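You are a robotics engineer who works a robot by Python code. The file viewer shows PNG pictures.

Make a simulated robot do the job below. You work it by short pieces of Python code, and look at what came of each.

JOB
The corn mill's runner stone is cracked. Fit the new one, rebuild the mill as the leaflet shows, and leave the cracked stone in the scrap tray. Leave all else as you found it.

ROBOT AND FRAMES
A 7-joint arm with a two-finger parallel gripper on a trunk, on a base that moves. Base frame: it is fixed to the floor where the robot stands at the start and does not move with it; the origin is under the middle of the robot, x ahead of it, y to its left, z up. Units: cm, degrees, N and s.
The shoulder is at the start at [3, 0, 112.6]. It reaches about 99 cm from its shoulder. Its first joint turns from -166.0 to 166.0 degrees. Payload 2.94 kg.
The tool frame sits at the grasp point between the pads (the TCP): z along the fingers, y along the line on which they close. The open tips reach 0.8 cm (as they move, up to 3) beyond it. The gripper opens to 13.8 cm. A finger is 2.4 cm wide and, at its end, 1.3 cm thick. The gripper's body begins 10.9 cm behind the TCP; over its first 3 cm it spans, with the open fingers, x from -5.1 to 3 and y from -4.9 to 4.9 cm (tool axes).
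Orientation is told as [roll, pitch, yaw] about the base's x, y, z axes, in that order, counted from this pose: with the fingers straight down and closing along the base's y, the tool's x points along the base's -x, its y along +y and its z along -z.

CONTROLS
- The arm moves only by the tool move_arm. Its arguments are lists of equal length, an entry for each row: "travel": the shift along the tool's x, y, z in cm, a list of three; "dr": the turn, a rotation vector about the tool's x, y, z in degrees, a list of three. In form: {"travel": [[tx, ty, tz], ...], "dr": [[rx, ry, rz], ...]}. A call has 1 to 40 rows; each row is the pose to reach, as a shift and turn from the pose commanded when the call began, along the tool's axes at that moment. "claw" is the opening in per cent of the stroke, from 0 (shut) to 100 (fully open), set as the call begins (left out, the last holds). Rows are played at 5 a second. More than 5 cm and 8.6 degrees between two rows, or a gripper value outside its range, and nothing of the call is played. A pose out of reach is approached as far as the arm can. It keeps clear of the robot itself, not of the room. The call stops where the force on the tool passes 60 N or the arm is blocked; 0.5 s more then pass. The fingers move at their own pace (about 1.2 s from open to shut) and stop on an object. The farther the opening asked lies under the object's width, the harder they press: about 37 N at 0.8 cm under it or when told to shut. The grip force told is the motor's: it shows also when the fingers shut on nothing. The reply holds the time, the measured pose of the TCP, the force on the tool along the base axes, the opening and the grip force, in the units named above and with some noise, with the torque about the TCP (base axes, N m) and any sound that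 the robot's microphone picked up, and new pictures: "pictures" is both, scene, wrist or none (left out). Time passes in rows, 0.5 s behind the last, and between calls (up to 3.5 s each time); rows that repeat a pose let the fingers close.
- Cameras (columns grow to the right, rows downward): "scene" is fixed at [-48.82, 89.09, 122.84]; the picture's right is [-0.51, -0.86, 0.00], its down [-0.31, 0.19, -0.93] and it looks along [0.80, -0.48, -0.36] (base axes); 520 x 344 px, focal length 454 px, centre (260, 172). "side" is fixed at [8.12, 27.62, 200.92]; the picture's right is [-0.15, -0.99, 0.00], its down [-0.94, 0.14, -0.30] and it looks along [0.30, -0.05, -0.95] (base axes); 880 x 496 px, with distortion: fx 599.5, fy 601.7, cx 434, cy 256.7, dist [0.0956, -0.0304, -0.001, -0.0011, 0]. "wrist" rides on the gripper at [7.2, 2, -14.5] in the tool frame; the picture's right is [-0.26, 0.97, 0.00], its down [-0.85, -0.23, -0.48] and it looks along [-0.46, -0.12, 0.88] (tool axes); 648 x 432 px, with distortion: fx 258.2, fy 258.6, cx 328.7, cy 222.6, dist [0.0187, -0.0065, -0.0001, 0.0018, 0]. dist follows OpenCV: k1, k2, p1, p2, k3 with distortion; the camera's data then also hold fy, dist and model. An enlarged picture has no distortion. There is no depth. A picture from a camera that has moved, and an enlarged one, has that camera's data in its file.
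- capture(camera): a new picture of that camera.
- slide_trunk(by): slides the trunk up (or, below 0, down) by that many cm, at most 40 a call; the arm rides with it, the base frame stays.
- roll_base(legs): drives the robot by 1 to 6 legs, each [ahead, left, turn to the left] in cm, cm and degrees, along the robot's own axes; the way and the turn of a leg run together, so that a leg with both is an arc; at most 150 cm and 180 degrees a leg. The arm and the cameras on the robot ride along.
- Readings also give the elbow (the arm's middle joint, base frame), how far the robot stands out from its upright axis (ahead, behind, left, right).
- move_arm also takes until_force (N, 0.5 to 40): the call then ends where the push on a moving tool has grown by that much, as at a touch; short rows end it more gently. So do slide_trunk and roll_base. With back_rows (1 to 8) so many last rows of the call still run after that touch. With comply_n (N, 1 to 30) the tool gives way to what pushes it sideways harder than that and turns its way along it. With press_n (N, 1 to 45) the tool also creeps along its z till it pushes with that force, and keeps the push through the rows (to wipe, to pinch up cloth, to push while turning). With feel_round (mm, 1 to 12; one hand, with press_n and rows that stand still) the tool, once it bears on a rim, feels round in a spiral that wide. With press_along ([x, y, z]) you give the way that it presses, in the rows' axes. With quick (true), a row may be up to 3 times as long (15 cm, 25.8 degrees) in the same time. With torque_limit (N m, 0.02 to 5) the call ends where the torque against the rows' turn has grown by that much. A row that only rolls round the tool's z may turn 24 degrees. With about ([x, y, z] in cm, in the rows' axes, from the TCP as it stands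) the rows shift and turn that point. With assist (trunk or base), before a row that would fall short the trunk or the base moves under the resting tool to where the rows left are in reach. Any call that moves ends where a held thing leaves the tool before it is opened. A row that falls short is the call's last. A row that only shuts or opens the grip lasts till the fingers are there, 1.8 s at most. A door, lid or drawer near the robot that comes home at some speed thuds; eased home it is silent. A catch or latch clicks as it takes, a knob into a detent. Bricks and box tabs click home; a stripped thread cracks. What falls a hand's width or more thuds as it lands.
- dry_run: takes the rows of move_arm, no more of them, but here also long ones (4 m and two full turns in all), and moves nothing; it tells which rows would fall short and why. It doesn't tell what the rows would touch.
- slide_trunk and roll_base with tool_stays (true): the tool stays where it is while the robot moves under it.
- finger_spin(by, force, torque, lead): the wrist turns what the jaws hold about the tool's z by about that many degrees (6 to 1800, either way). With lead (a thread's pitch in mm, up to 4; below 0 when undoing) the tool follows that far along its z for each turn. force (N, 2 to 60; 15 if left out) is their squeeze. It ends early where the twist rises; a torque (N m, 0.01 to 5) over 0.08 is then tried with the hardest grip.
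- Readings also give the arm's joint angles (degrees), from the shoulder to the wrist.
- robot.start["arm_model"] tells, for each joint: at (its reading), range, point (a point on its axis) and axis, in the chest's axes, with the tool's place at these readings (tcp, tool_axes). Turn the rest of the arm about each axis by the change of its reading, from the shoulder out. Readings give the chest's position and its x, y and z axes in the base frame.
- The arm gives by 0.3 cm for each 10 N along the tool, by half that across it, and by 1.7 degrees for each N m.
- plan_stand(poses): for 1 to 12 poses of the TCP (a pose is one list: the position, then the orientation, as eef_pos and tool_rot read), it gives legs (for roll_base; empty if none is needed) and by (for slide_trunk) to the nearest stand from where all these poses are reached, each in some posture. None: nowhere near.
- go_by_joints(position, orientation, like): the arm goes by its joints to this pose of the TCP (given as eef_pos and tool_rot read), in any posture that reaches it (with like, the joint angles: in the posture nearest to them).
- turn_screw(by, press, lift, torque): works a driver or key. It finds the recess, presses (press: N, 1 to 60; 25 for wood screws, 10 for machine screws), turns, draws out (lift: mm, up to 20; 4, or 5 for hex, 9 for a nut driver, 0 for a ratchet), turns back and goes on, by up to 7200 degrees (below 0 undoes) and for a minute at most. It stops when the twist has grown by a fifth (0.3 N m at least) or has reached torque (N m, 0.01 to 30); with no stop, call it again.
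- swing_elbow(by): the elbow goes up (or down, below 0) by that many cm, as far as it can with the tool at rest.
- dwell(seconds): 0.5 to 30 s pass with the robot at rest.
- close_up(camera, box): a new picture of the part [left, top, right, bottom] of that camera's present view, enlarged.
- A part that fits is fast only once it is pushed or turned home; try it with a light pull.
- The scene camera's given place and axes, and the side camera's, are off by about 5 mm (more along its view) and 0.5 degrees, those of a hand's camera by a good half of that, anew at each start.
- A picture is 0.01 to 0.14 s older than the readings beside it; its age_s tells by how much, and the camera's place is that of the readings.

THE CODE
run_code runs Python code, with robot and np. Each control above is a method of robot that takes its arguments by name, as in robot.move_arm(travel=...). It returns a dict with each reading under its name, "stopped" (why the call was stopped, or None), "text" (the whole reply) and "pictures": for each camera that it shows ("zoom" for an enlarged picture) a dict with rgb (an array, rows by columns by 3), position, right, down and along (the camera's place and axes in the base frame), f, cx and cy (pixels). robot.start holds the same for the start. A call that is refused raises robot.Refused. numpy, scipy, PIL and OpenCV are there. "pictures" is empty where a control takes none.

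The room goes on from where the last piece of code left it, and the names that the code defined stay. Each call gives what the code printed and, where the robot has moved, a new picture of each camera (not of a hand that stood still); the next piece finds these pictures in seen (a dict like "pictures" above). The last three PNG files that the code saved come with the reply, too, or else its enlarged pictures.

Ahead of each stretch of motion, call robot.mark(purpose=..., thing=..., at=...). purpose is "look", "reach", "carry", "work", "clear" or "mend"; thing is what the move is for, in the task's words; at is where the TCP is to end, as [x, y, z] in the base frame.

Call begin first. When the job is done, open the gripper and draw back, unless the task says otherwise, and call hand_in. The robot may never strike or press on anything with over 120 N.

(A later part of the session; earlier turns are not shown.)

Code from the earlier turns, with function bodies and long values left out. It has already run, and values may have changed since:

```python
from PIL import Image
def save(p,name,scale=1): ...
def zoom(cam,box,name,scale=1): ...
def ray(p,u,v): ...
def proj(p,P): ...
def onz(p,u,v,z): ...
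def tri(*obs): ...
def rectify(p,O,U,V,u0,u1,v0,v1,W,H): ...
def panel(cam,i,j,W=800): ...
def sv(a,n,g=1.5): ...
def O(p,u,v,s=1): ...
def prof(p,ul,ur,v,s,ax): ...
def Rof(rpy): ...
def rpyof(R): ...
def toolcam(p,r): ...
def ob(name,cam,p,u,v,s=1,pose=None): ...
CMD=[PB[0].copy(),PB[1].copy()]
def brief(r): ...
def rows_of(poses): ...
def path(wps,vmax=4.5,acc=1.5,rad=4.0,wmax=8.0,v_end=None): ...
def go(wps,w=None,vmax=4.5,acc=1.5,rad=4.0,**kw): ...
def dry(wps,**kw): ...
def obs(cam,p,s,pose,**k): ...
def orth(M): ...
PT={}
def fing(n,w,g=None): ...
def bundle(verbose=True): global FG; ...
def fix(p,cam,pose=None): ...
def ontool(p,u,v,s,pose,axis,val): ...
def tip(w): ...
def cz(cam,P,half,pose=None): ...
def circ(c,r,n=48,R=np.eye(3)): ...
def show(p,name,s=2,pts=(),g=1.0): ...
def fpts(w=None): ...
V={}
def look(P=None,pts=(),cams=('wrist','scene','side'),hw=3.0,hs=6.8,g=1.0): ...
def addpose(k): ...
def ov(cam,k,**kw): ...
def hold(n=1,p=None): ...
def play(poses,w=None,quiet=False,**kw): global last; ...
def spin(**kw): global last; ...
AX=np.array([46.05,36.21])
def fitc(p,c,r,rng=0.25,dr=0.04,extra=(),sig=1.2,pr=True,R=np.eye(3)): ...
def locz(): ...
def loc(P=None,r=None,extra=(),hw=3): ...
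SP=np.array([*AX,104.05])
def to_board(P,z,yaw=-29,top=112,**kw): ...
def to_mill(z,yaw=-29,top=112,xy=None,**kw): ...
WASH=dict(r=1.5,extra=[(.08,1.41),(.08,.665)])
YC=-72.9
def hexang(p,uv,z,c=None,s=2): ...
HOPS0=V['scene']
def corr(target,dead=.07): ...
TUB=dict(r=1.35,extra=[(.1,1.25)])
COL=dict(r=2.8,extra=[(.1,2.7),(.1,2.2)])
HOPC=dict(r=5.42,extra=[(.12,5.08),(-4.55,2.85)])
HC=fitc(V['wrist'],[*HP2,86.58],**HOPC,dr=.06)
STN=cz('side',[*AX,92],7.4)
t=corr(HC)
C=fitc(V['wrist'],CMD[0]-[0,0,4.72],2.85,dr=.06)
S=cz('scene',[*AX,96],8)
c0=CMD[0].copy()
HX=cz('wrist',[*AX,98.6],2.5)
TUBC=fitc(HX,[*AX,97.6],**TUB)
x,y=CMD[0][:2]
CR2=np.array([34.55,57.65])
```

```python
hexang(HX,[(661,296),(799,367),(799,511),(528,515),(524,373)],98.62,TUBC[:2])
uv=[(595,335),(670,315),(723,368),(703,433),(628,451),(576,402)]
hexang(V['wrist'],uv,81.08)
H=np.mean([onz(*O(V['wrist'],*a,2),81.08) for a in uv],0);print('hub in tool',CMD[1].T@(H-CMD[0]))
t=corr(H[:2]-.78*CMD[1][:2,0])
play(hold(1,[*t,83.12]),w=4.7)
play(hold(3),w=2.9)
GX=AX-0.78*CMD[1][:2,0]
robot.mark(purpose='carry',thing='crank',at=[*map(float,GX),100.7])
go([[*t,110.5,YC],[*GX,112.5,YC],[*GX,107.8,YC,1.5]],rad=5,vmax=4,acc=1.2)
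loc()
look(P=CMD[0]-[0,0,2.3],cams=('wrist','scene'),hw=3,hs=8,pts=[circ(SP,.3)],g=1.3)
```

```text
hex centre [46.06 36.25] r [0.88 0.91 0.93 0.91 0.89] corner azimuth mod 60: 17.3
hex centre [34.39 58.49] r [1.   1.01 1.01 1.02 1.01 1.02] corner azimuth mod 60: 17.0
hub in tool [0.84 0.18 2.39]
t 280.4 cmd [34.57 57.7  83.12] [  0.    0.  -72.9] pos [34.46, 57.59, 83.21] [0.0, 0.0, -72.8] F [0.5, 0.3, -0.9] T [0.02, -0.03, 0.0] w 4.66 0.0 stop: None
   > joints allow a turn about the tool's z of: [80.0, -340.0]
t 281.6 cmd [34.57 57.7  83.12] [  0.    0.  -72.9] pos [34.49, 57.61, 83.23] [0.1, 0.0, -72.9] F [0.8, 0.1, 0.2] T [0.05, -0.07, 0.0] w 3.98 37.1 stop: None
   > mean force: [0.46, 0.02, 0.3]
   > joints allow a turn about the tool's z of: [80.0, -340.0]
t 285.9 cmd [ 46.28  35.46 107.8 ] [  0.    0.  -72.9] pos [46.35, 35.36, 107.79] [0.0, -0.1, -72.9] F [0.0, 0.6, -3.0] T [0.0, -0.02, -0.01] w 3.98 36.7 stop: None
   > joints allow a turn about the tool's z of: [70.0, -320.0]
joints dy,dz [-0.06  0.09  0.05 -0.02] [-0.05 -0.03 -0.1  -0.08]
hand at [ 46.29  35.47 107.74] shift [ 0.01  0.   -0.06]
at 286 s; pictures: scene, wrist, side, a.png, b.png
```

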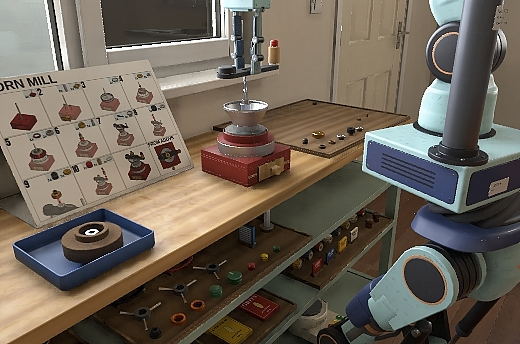

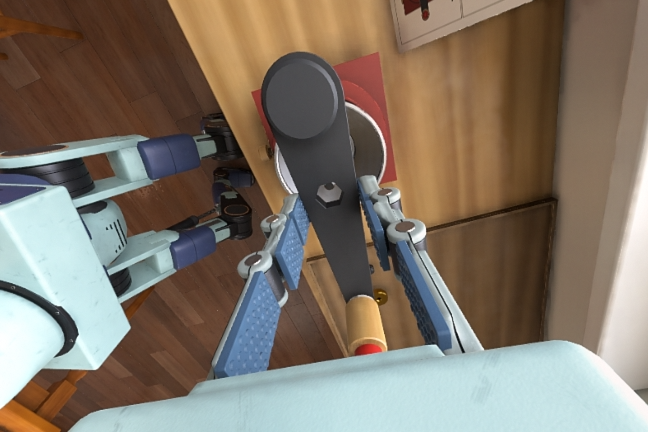

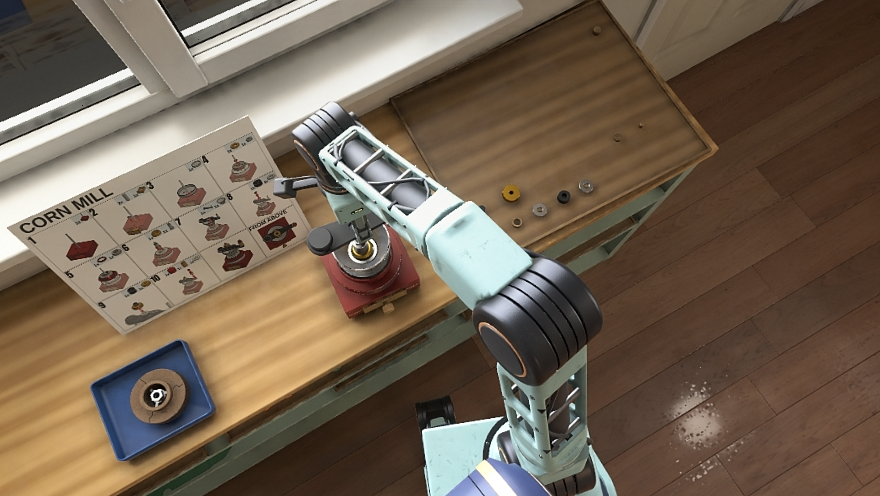

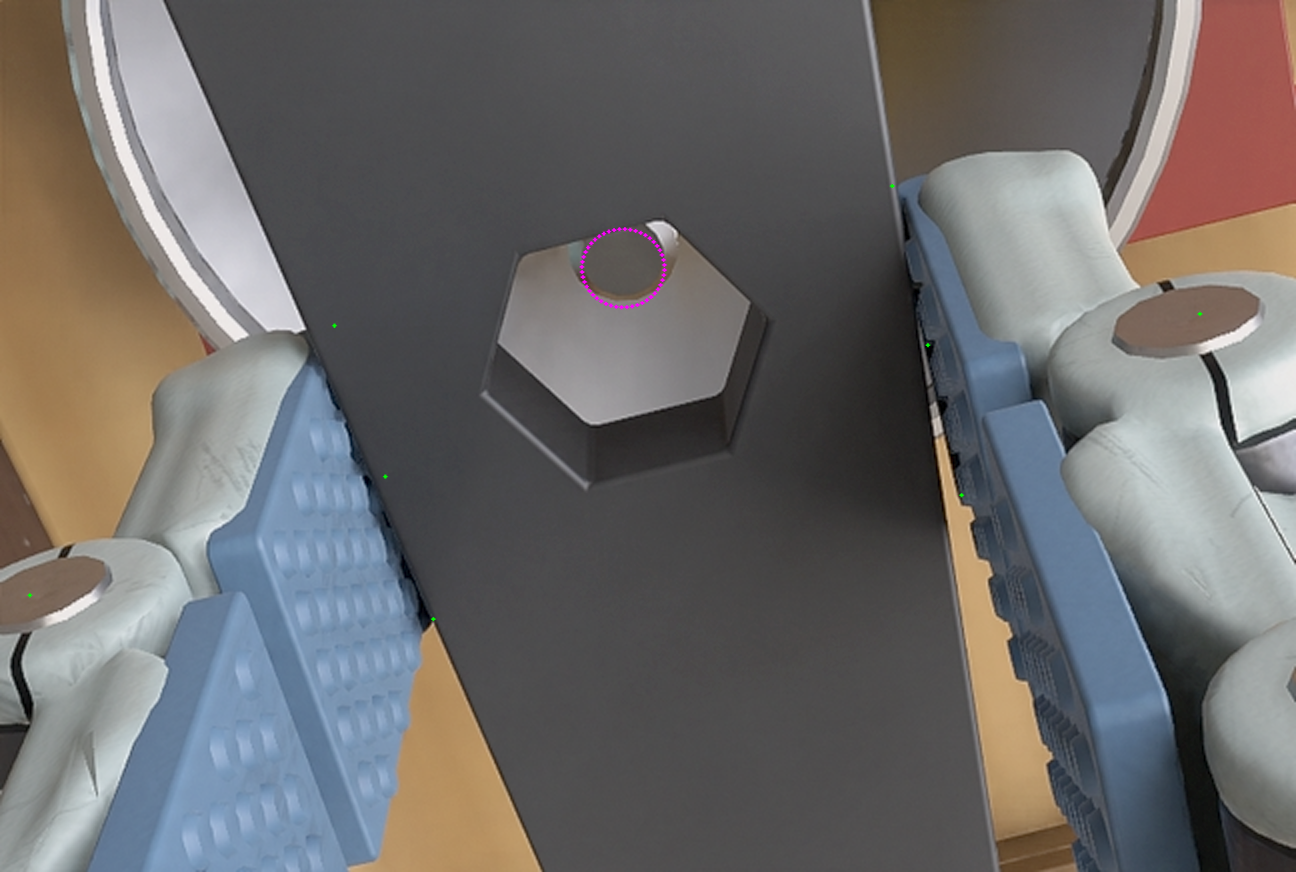

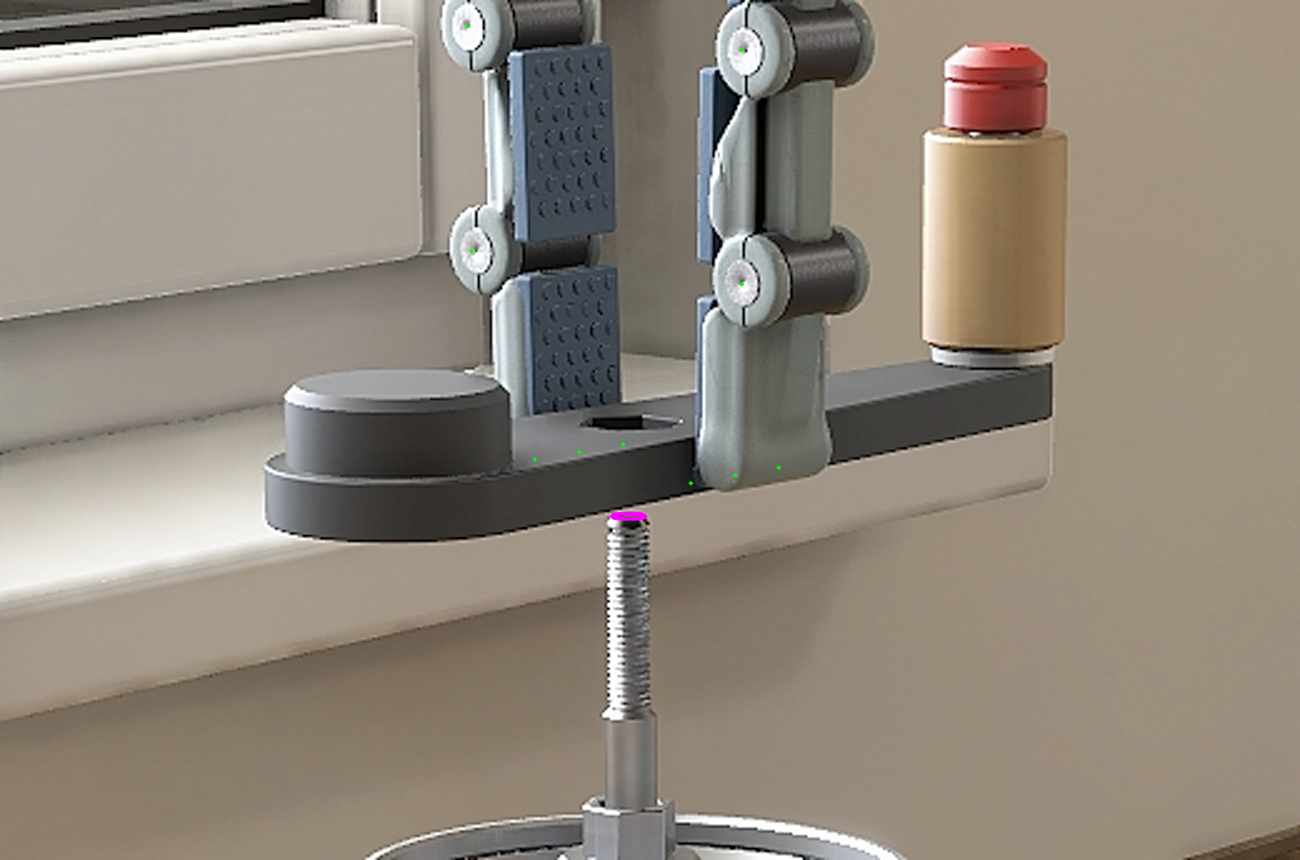

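```python
e=SP-onz(*O(V['wrist'],624,260,2),104.05);print(e)
uv=[(517,253),(665,213),(773,320),(732,453),(587,490),(480,394)]
z=CMD[0][2]-2.04;hexang(V['wrist'],uv,z)
HUB=CMD[1].T@(np.mean([onz(*O(V['wrist'],*a,2),z) for a in uv],0)-CMD[0]);print('hub in tool',HUB)
CMD[0]=CMD[0]+e
t=corr(TUBC[:2]-(CMD[1]@HUB)[:2]);print(TUBC[:2]-(CMD[0]+CMD[1]@HUB)[:2])
go([[*t,106.5,YC+.15],[*t,102.15,YC+.15]],vmax=1.0,acc=.5,rad=.3)
loc(SP,.3)
print('hub off',(CMD[0]+CMD[1]@HUB)[:2]-TUBC[:2])
look(P=CMD[0]-[0,0,2.3],cams=('wrist','scene'),hw=3,hs=8,pts=[circ(SP,.3),circ([*TUBC[:2],98.62],.92)],g=1.3)
```

```text
[-0.01 -0.06  0.  ]
hex centre [46.07 36.2 ] r [1.02 1.03 1.02 1.02 1.03 1.02] corner azimuth mod 60: 17.5
hub in tool [0.76 0.   2.04]
[-0.    0.12]
t 287.8 cmd [ 46.29  35.45 102.15] [  0.     0.   -72.75] pos [46.16, 35.55, 102.24] [0.0, -0.1, -72.9] F [-0.2, 0.0, -3.7] T [0.02, 0.0, 0.02] w 3.98 37.4 stop: None
   > joints allow a turn about the tool's z of: [70.0, -320.0]
joints dy,dz [0.1  0.25 0.22 0.15] [-0.02  0.04 -0.   -0.  ]
fit [ 46.33  36.14 104.05] d [ 0.28 -0.07] r 0.293 score 3.29
hand at [ 46.18  35.58 102.15] shift [-0.11  0.13  0.  ]
hub off [-0.11  0.06]
at 288 s; pictures: scene, wrist, side, a.png, b.png
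```

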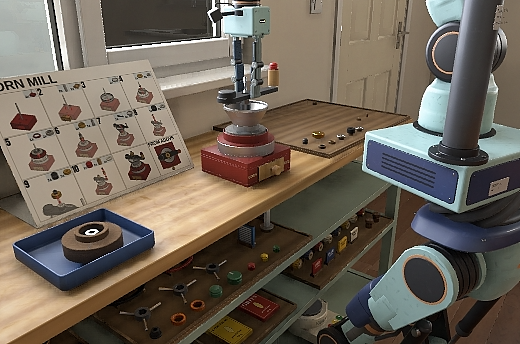

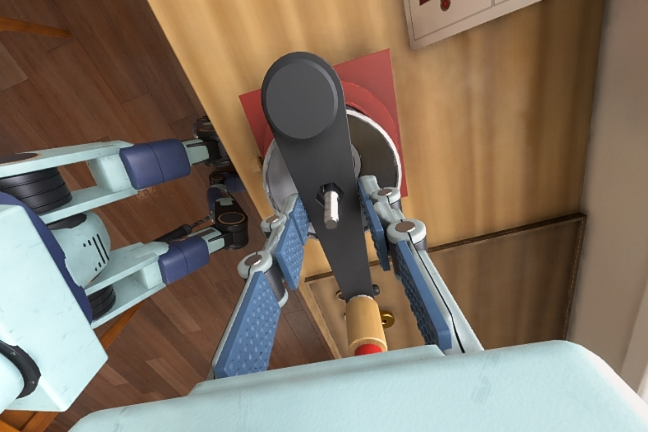

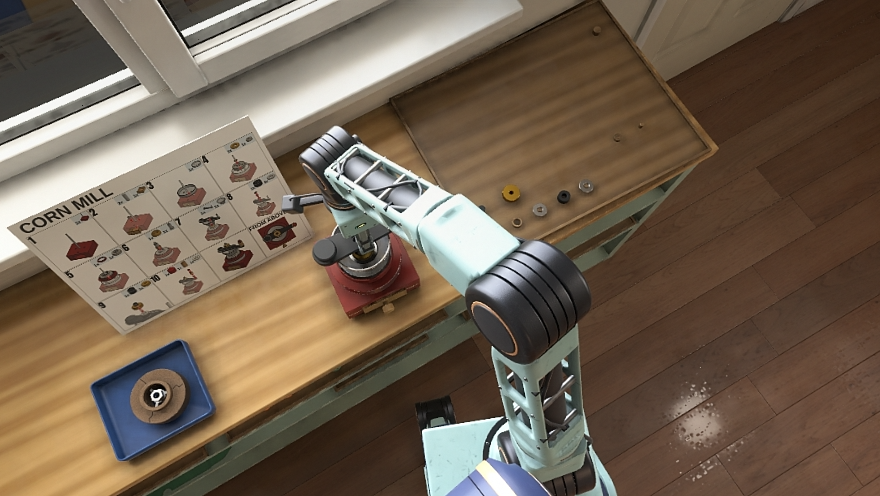

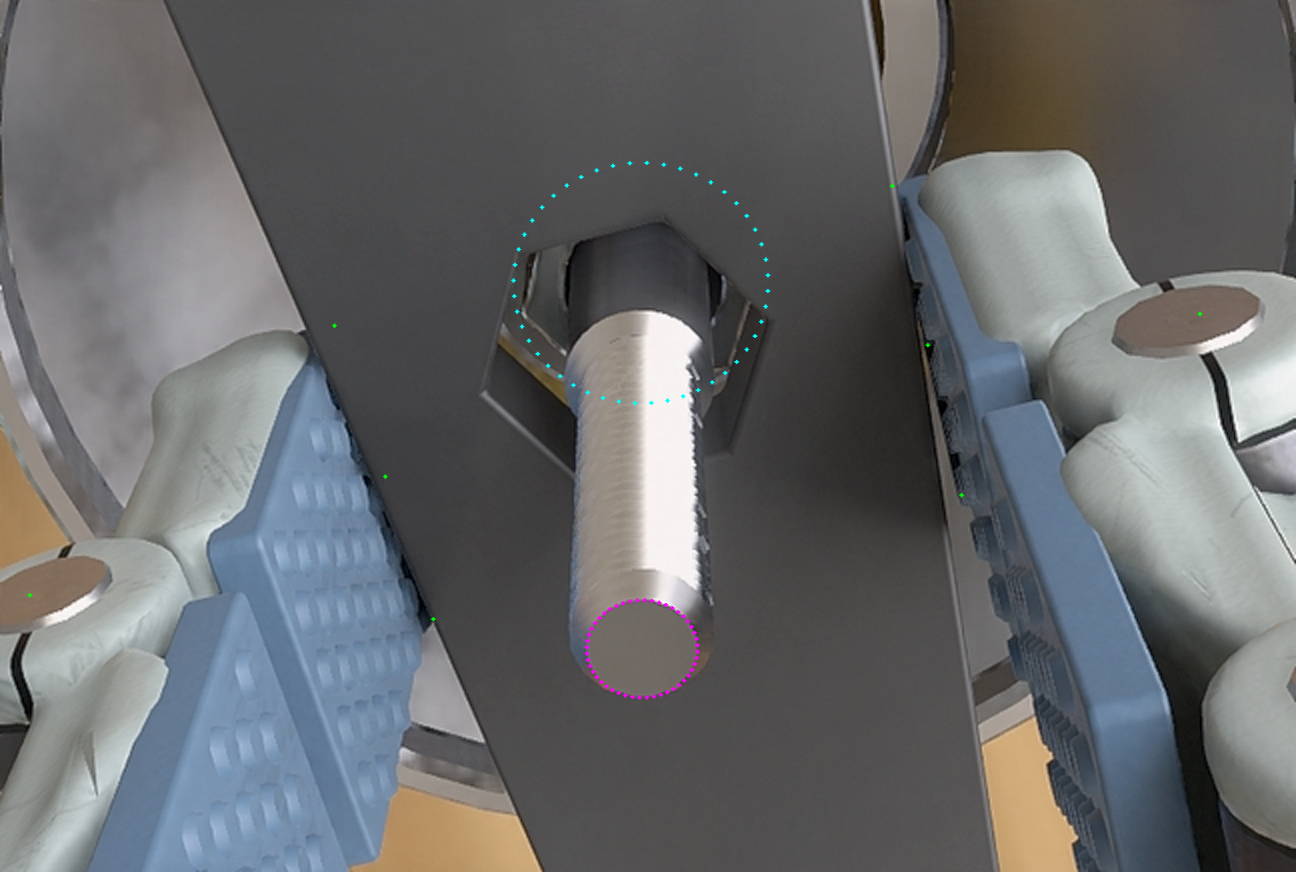

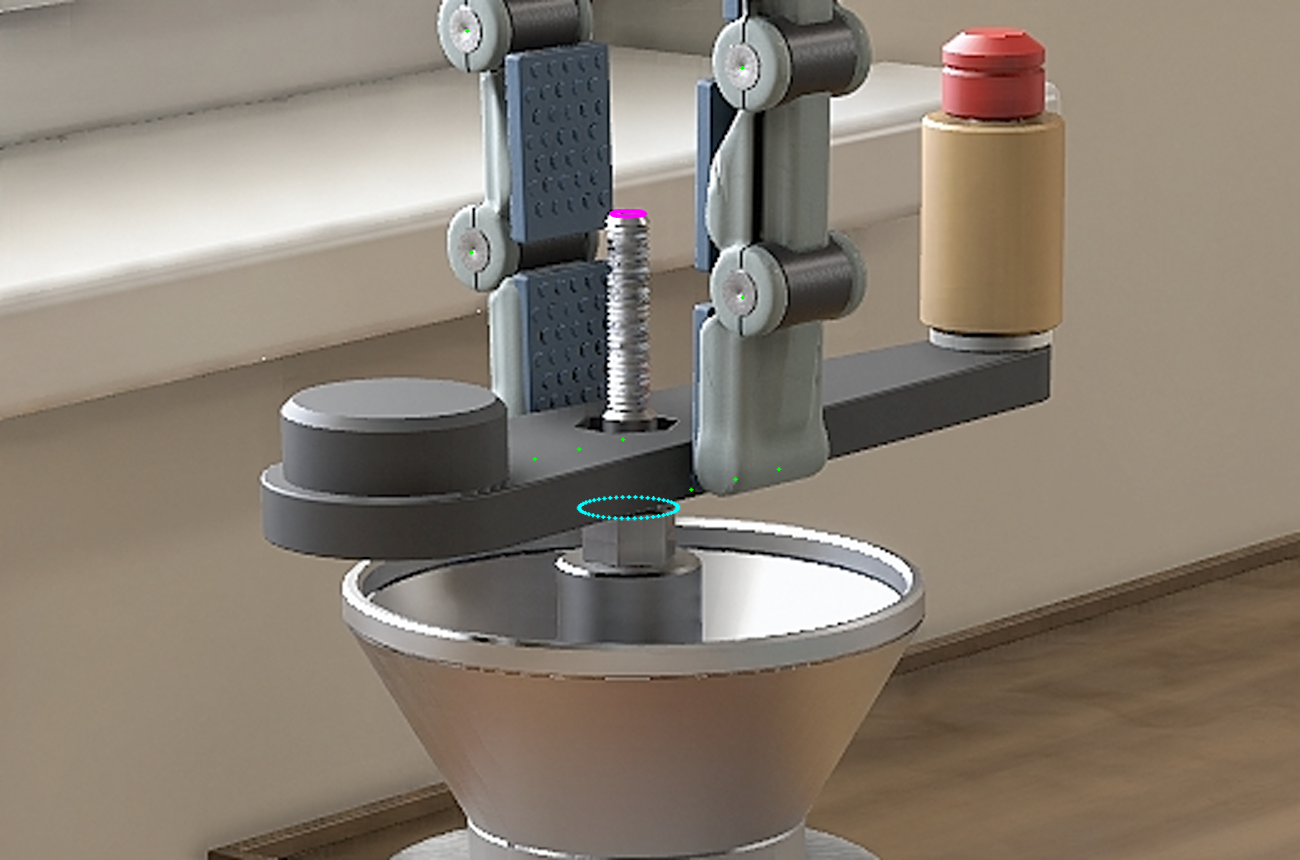

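```python
YK=YC+.15
t=corr(TUBC[:2]-(CMD[1]@HUB)[:2])
play(hold(1,[*t,101.9]))
loc(SP,.3)
off=(CMD[0]+CMD[1]@HUB)[:2]-TUBC[:2];print('hub off',off)
if np.linalg.norm(off)<.075:
    t=CMD[0][:2]-.25*off
    r=go([[*t,100.4,YK]],vmax=.16,acc=.2,until_force=7)
    print(locz())
look(P=CMD[0]-[0,0,2.3],cams=('wrist','scene'),hw=3,hs=8,pts=[circ(SP,.3),circ([*AX,98.7],1.1)],g=1.3)
```

```text
t 288.5 cmd [ 46.22  35.56 101.9 ] [  0.     0.   -72.75] pos [46.14, 35.4, 102.01] [0.0, -0.1, -72.9] F [0.6, 0.5, -3.4] T [-0.04, 0.01, 0.02] w 3.98 37.0 stop: None
   > joints allow a turn about the tool's z of: [70.0, -320.0]
joints dy,dz [-0.14  0.02 -0.04 -0.08] [0.15 0.16 0.1  0.09]
fit [ 45.98  36.27 104.05] d [-0.07  0.06] r 0.295 score 3.46
hand at [ 46.24  35.48 102.03] shift [ 0.01 -0.08  0.13]
hub off [-0.05 -0.05]
t 291.4 cmd [ 46.25  35.49 100.78] [  0.     0.   -72.75] pos [46.25, 35.54, 100.78] [0.0, -0.1, -72.9] F [0.0, -0.5, -2.2] T [-0.03, 0.01, 0.01] w 3.98 37.0 stop: stopped in row 11: the force on the tool changed by as much as was asked; the commanded pose now lies on the row's line, as far along as the tool got
   > joints allow a turn about the tool's z of: [70.0, -320.0]
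   > stopped in row 11: the force on the tool changed by as much as was asked; the commanded pose now lies on the row's line, as far along as the tool got
joints dy,dz [0.1  0.23 0.21 0.14] [-0.05 -0.04 -0.11 -0.1 ]
[ 0.16  0.05 -0.07]
at 291 s; pictures: scene, wrist, side, a.png, b.png
```

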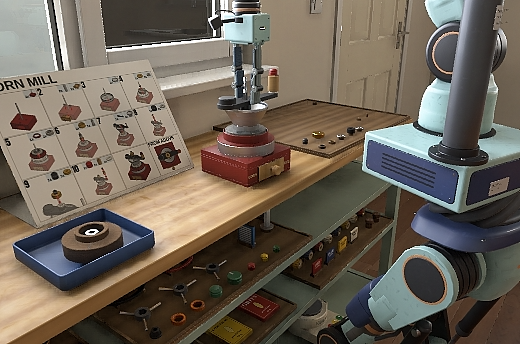

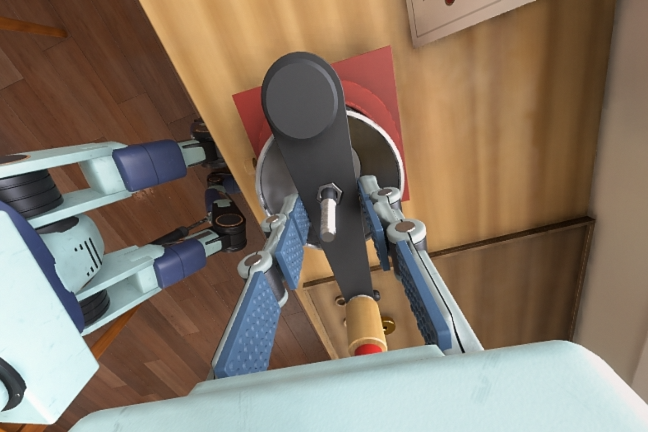

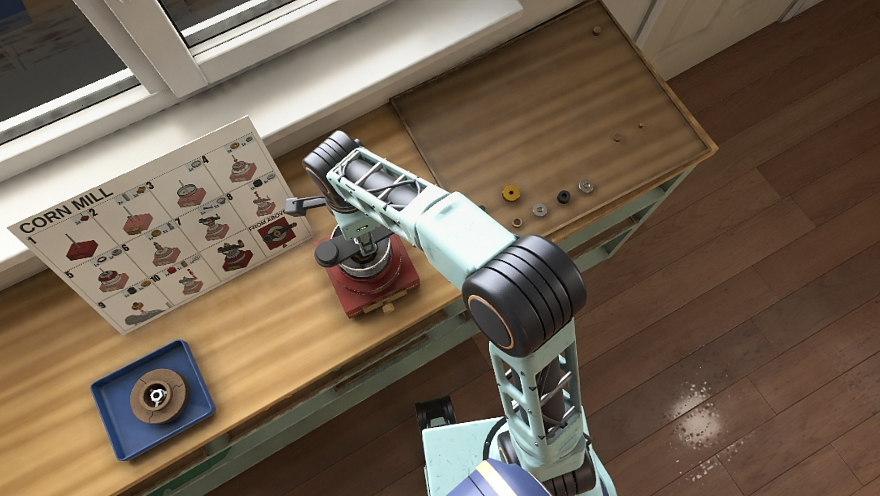

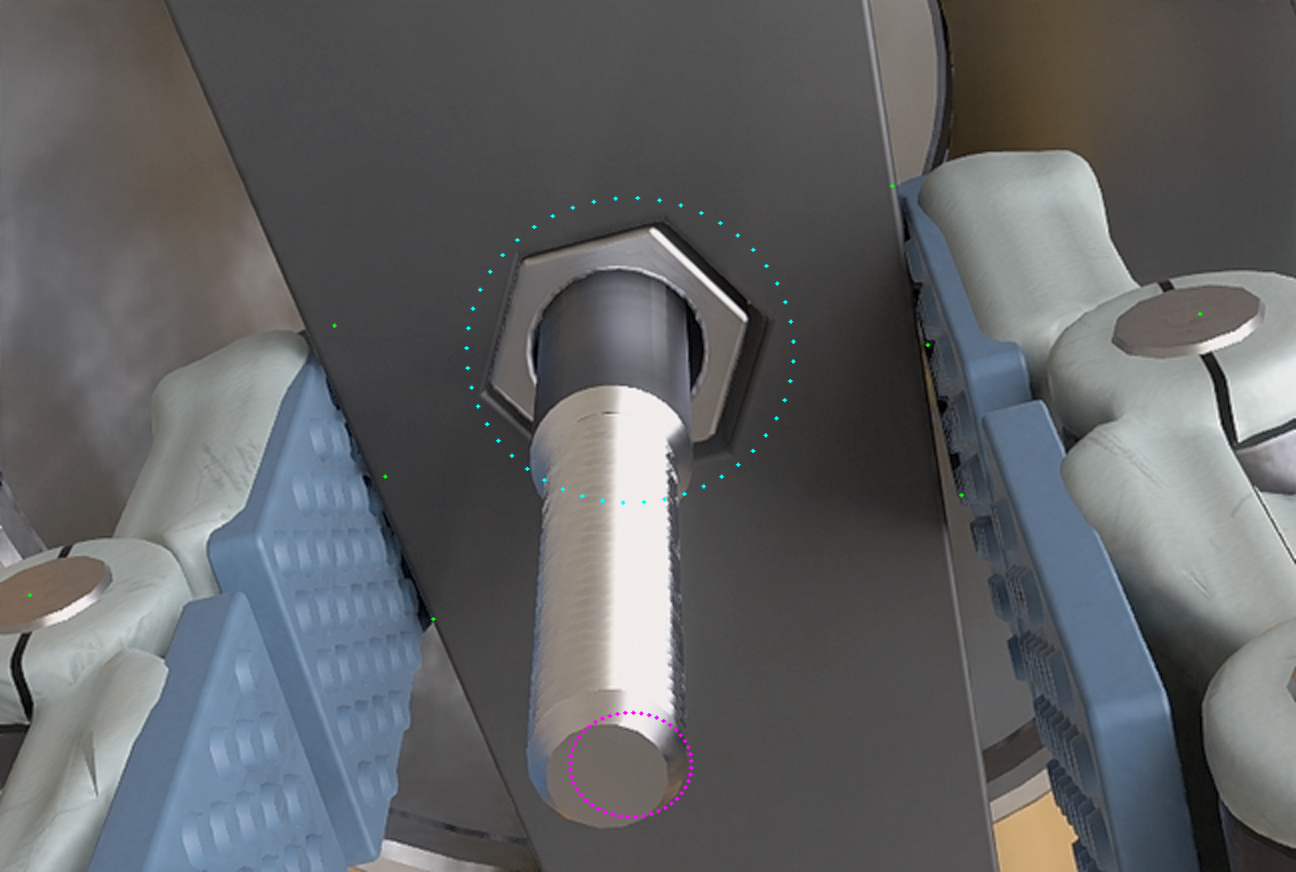

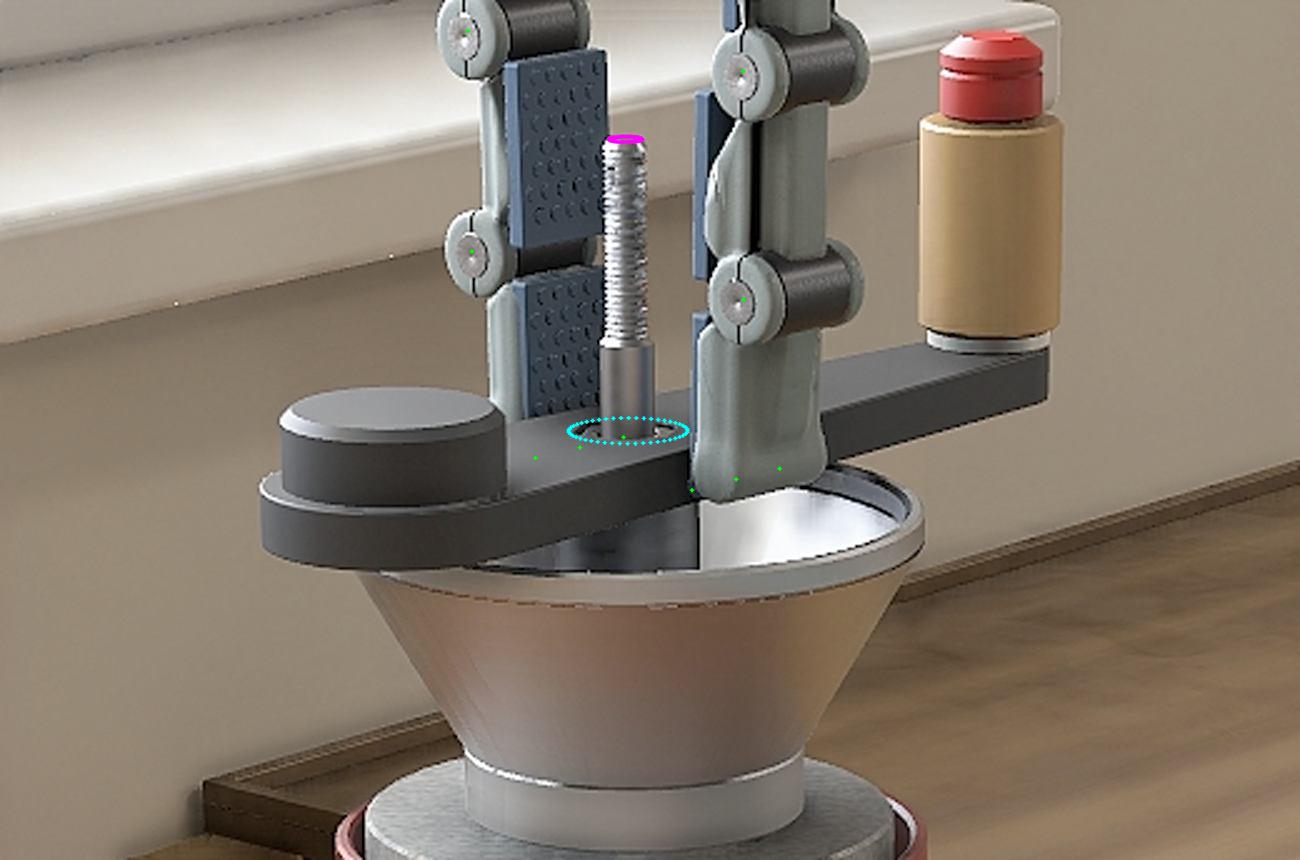

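```python
CMD[0]=CMD[0]+[.04,.02,-.05]
robot.mark(purpose='clear',thing='crank',at=[*map(float,CMD[0])])
play(hold(1),w=5.2)
robot.mark(purpose='reach',thing='lower washer',at=[*map(float,PT['p1'][:2]),84.42])
to_board(PT['p1'],84.45,YC,w=4.8)
loc()
look(cams=('wrist','scene'),pts=[circ([*PT['p1'][:2],81.85],1.5)])
C=fitc(V['wrist'],[*PT['p1'][:2],81.85],**WASH);print(CMD[1].T@(C-CMD[0]))
q=zoom('scene',[205,62,292,119],'c.png',2.5)
```

```text
t 292.0 cmd [ 46.29  35.51 100.73] [  0.     0.   -72.75] pos [46.11, 35.59, 100.8] [0.0, -0.3, -73.0] F [-0.4, 0.0, 0.5] T [-0.01, -0.03, 0.0] w 5.21 0.1 stop: None
   > mean force: [0.03, 0.15, -0.91]
   > joints allow a turn about the tool's z of: [70.0, -320.0]
t 296.6 cmd [52.94 -1.33 84.45] [  0.    0.  -72.9] pos [52.89, -1.35, 84.49] [0.0, -0.1, -72.9] F [0.0, 0.2, 0.3] T [-0.02, 0.02, -0.01] w 4.8 0.2 stop: None
   > joints allow a turn about the tool's z of: [160.0, -280.0]
joints dy,dz [-0.05 -0.07 -0.01 -0.09] [-0.04  0.   -0.08 -0.07]
hand at [52.88 -1.35 84.41] shift [-0.05 -0.02 -0.04]
fit [52.95 -1.38 81.85] d [ 0.01 -0.05] r 1.511 score 11.29
[-0.05  0.06  2.56]
at 297 s; pictures: scene, wrist, side, a.png, b.png, c.png
```

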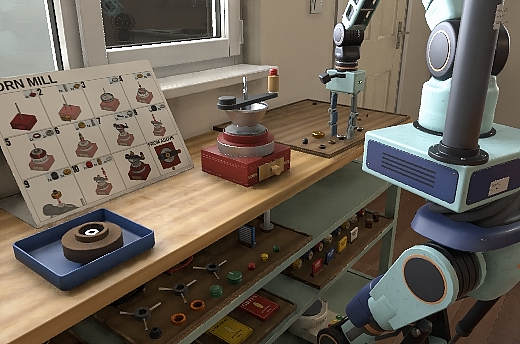

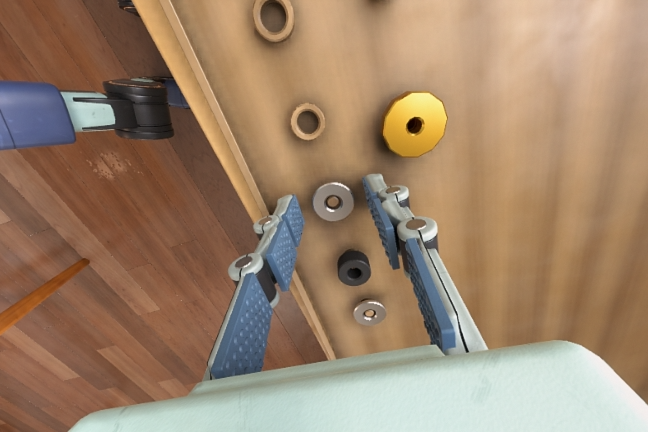

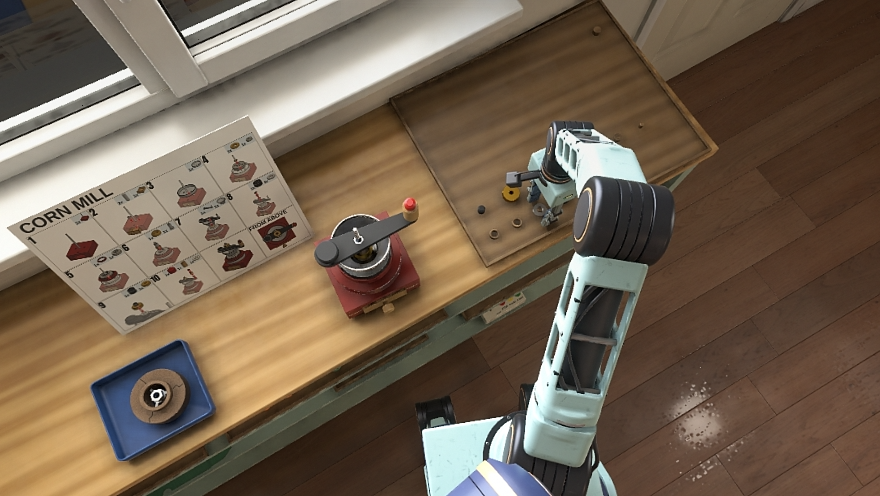

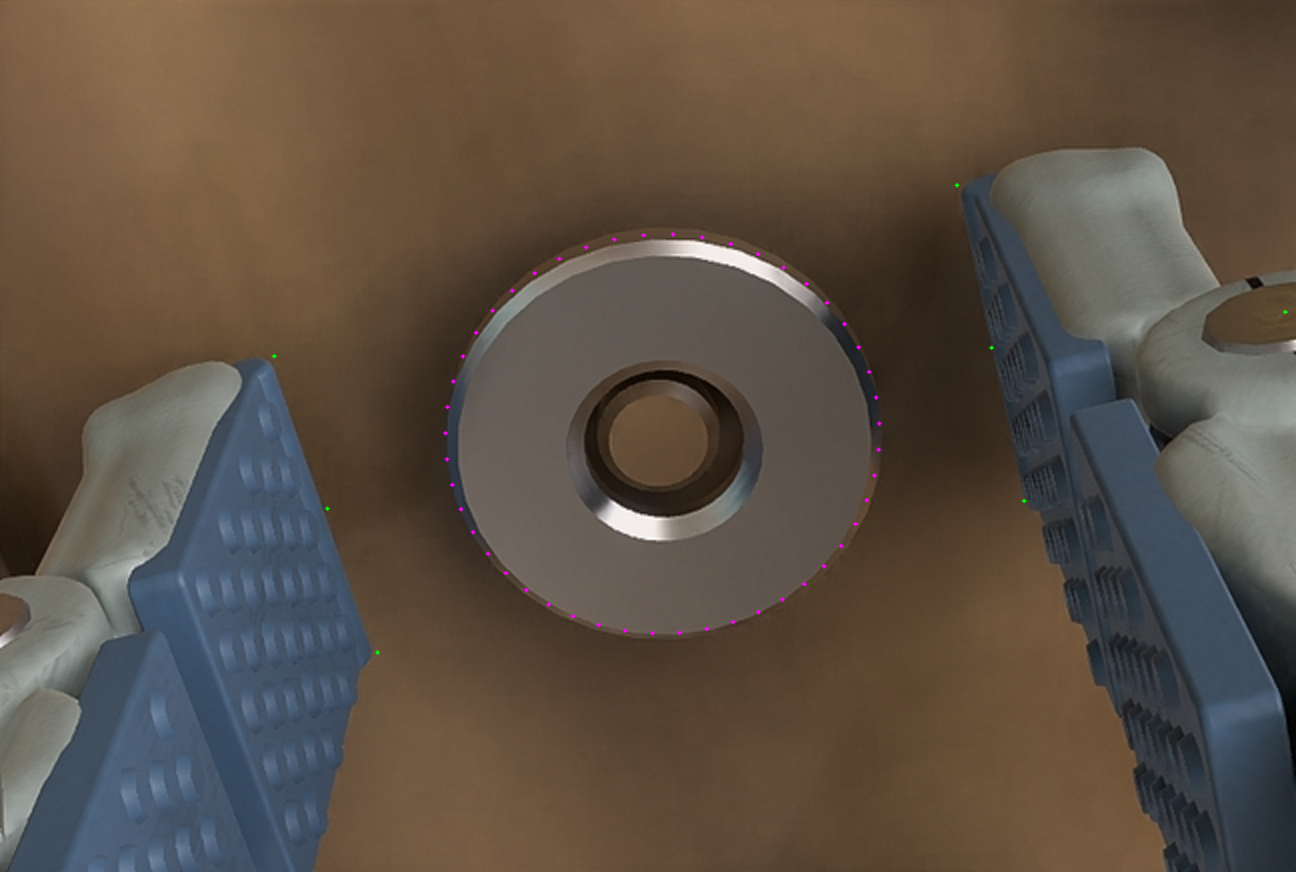

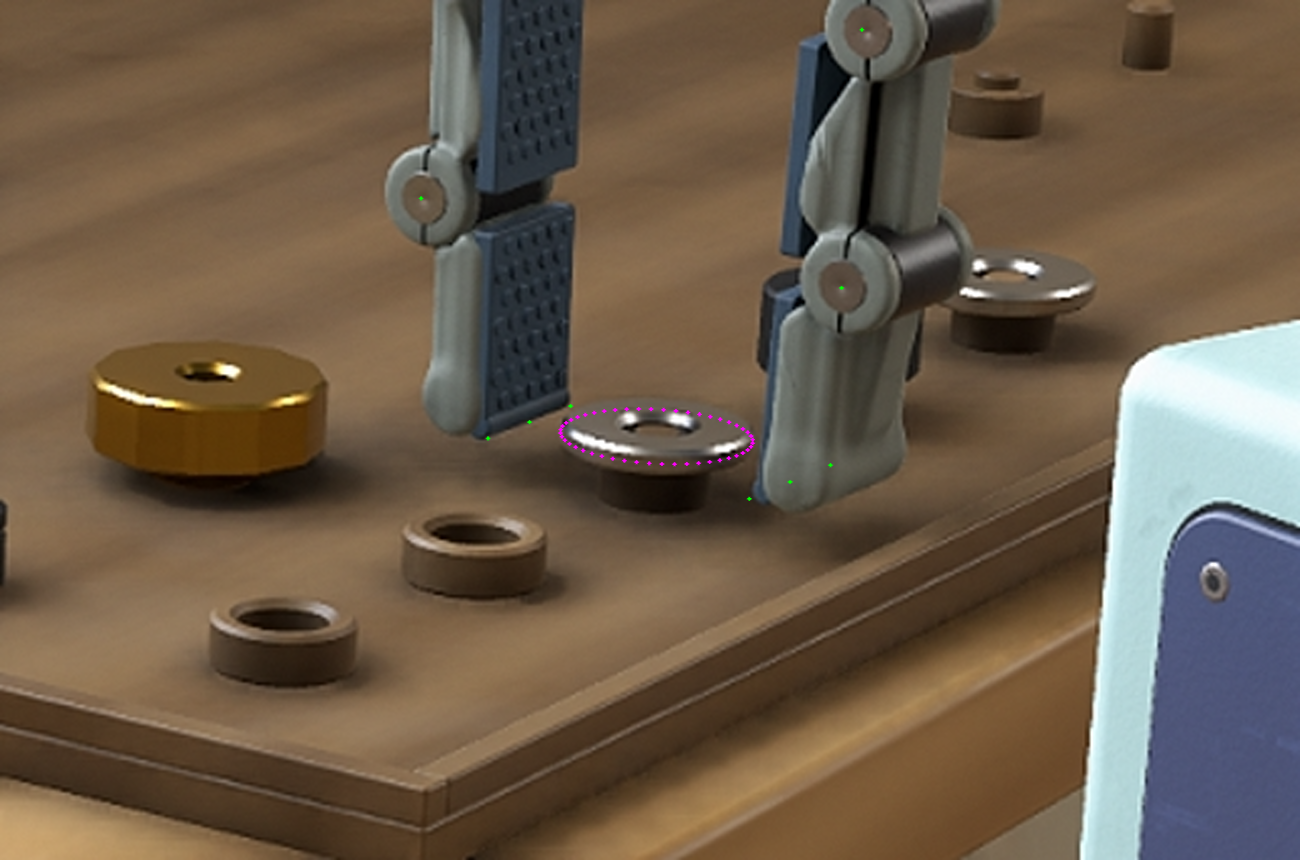

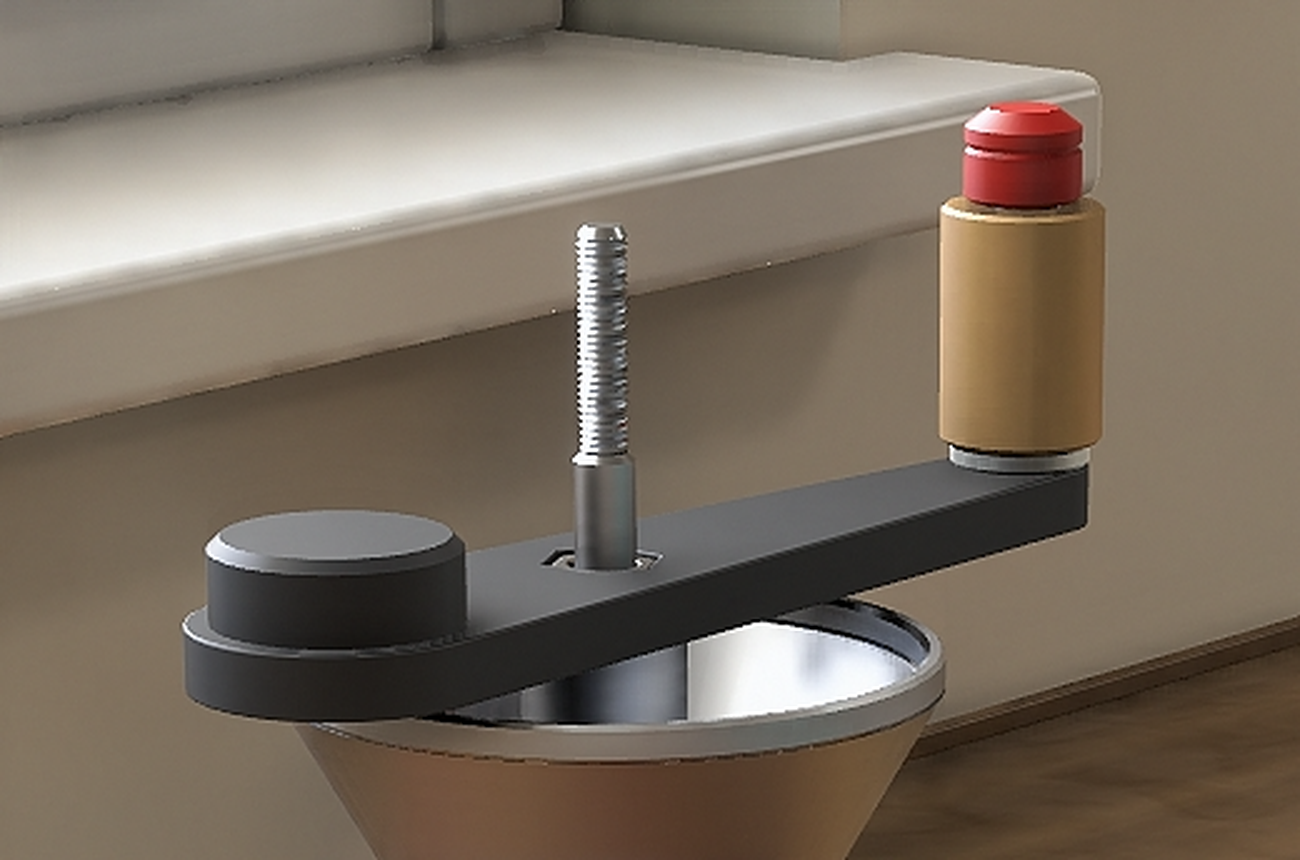

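```python
t=corr(C);DZ=CMD[0][2]-81.87
play(hold(3,[*t,CMD[0][2]]),w=2.5)
robot.mark(purpose='carry',thing='lower washer',at=[*map(float,AX),101.6])
to_mill(107.4)
loc(SP,.3)
look(cams=('wrist','scene'),pts=[circ(SP,.3)])
C=fitc(V['wrist'],CMD[0]-[0,0,DZ],**WASH);print('off',C-SP)
```

```text
t 297.8 cmd [52.91 -1.36 84.41] [  0.    0.  -72.9] pos [52.99, -1.36, 84.4] [0.0, -0.1, -72.9] F [-0.5, 0.0, -0.1] T [-0.01, -0.02, -0.01] w 2.83 14.2 stop: None
   > mean force: [-0.03, -0.36, 0.48]
   > joints allow a turn about the tool's z of: [160.0, -280.0]
t 302.2 cmd [ 46.05  36.21 107.4 ] [  0.   0. -29.] pos [46.11, 36.27, 107.35] [0.2, 0.2, -29.3] F [0.1, -0.7, 0.1] T [0.01, -0.01, 0.0] w 2.83 14.4 stop: None
   > joints allow a turn about the tool's z of: [110.0, -280.0]
joints dy,dz [0.11 0.17 0.19 0.06] [0.05 0.02 0.02 0.  ]
fit [ 46.1   36.17 104.05] d [ 0.05 -0.04] r 0.298 score 3.61
hand at [ 46.07  36.37 107.42] shift [0.02 0.16 0.02]
fit [ 46.06  36.36 104.89] d [-0.01 -0.01] r 1.511 score 16.87
off [0.01 0.15 0.84]
at 302 s; pictures: scene, wrist, side, a.png, b.png
```

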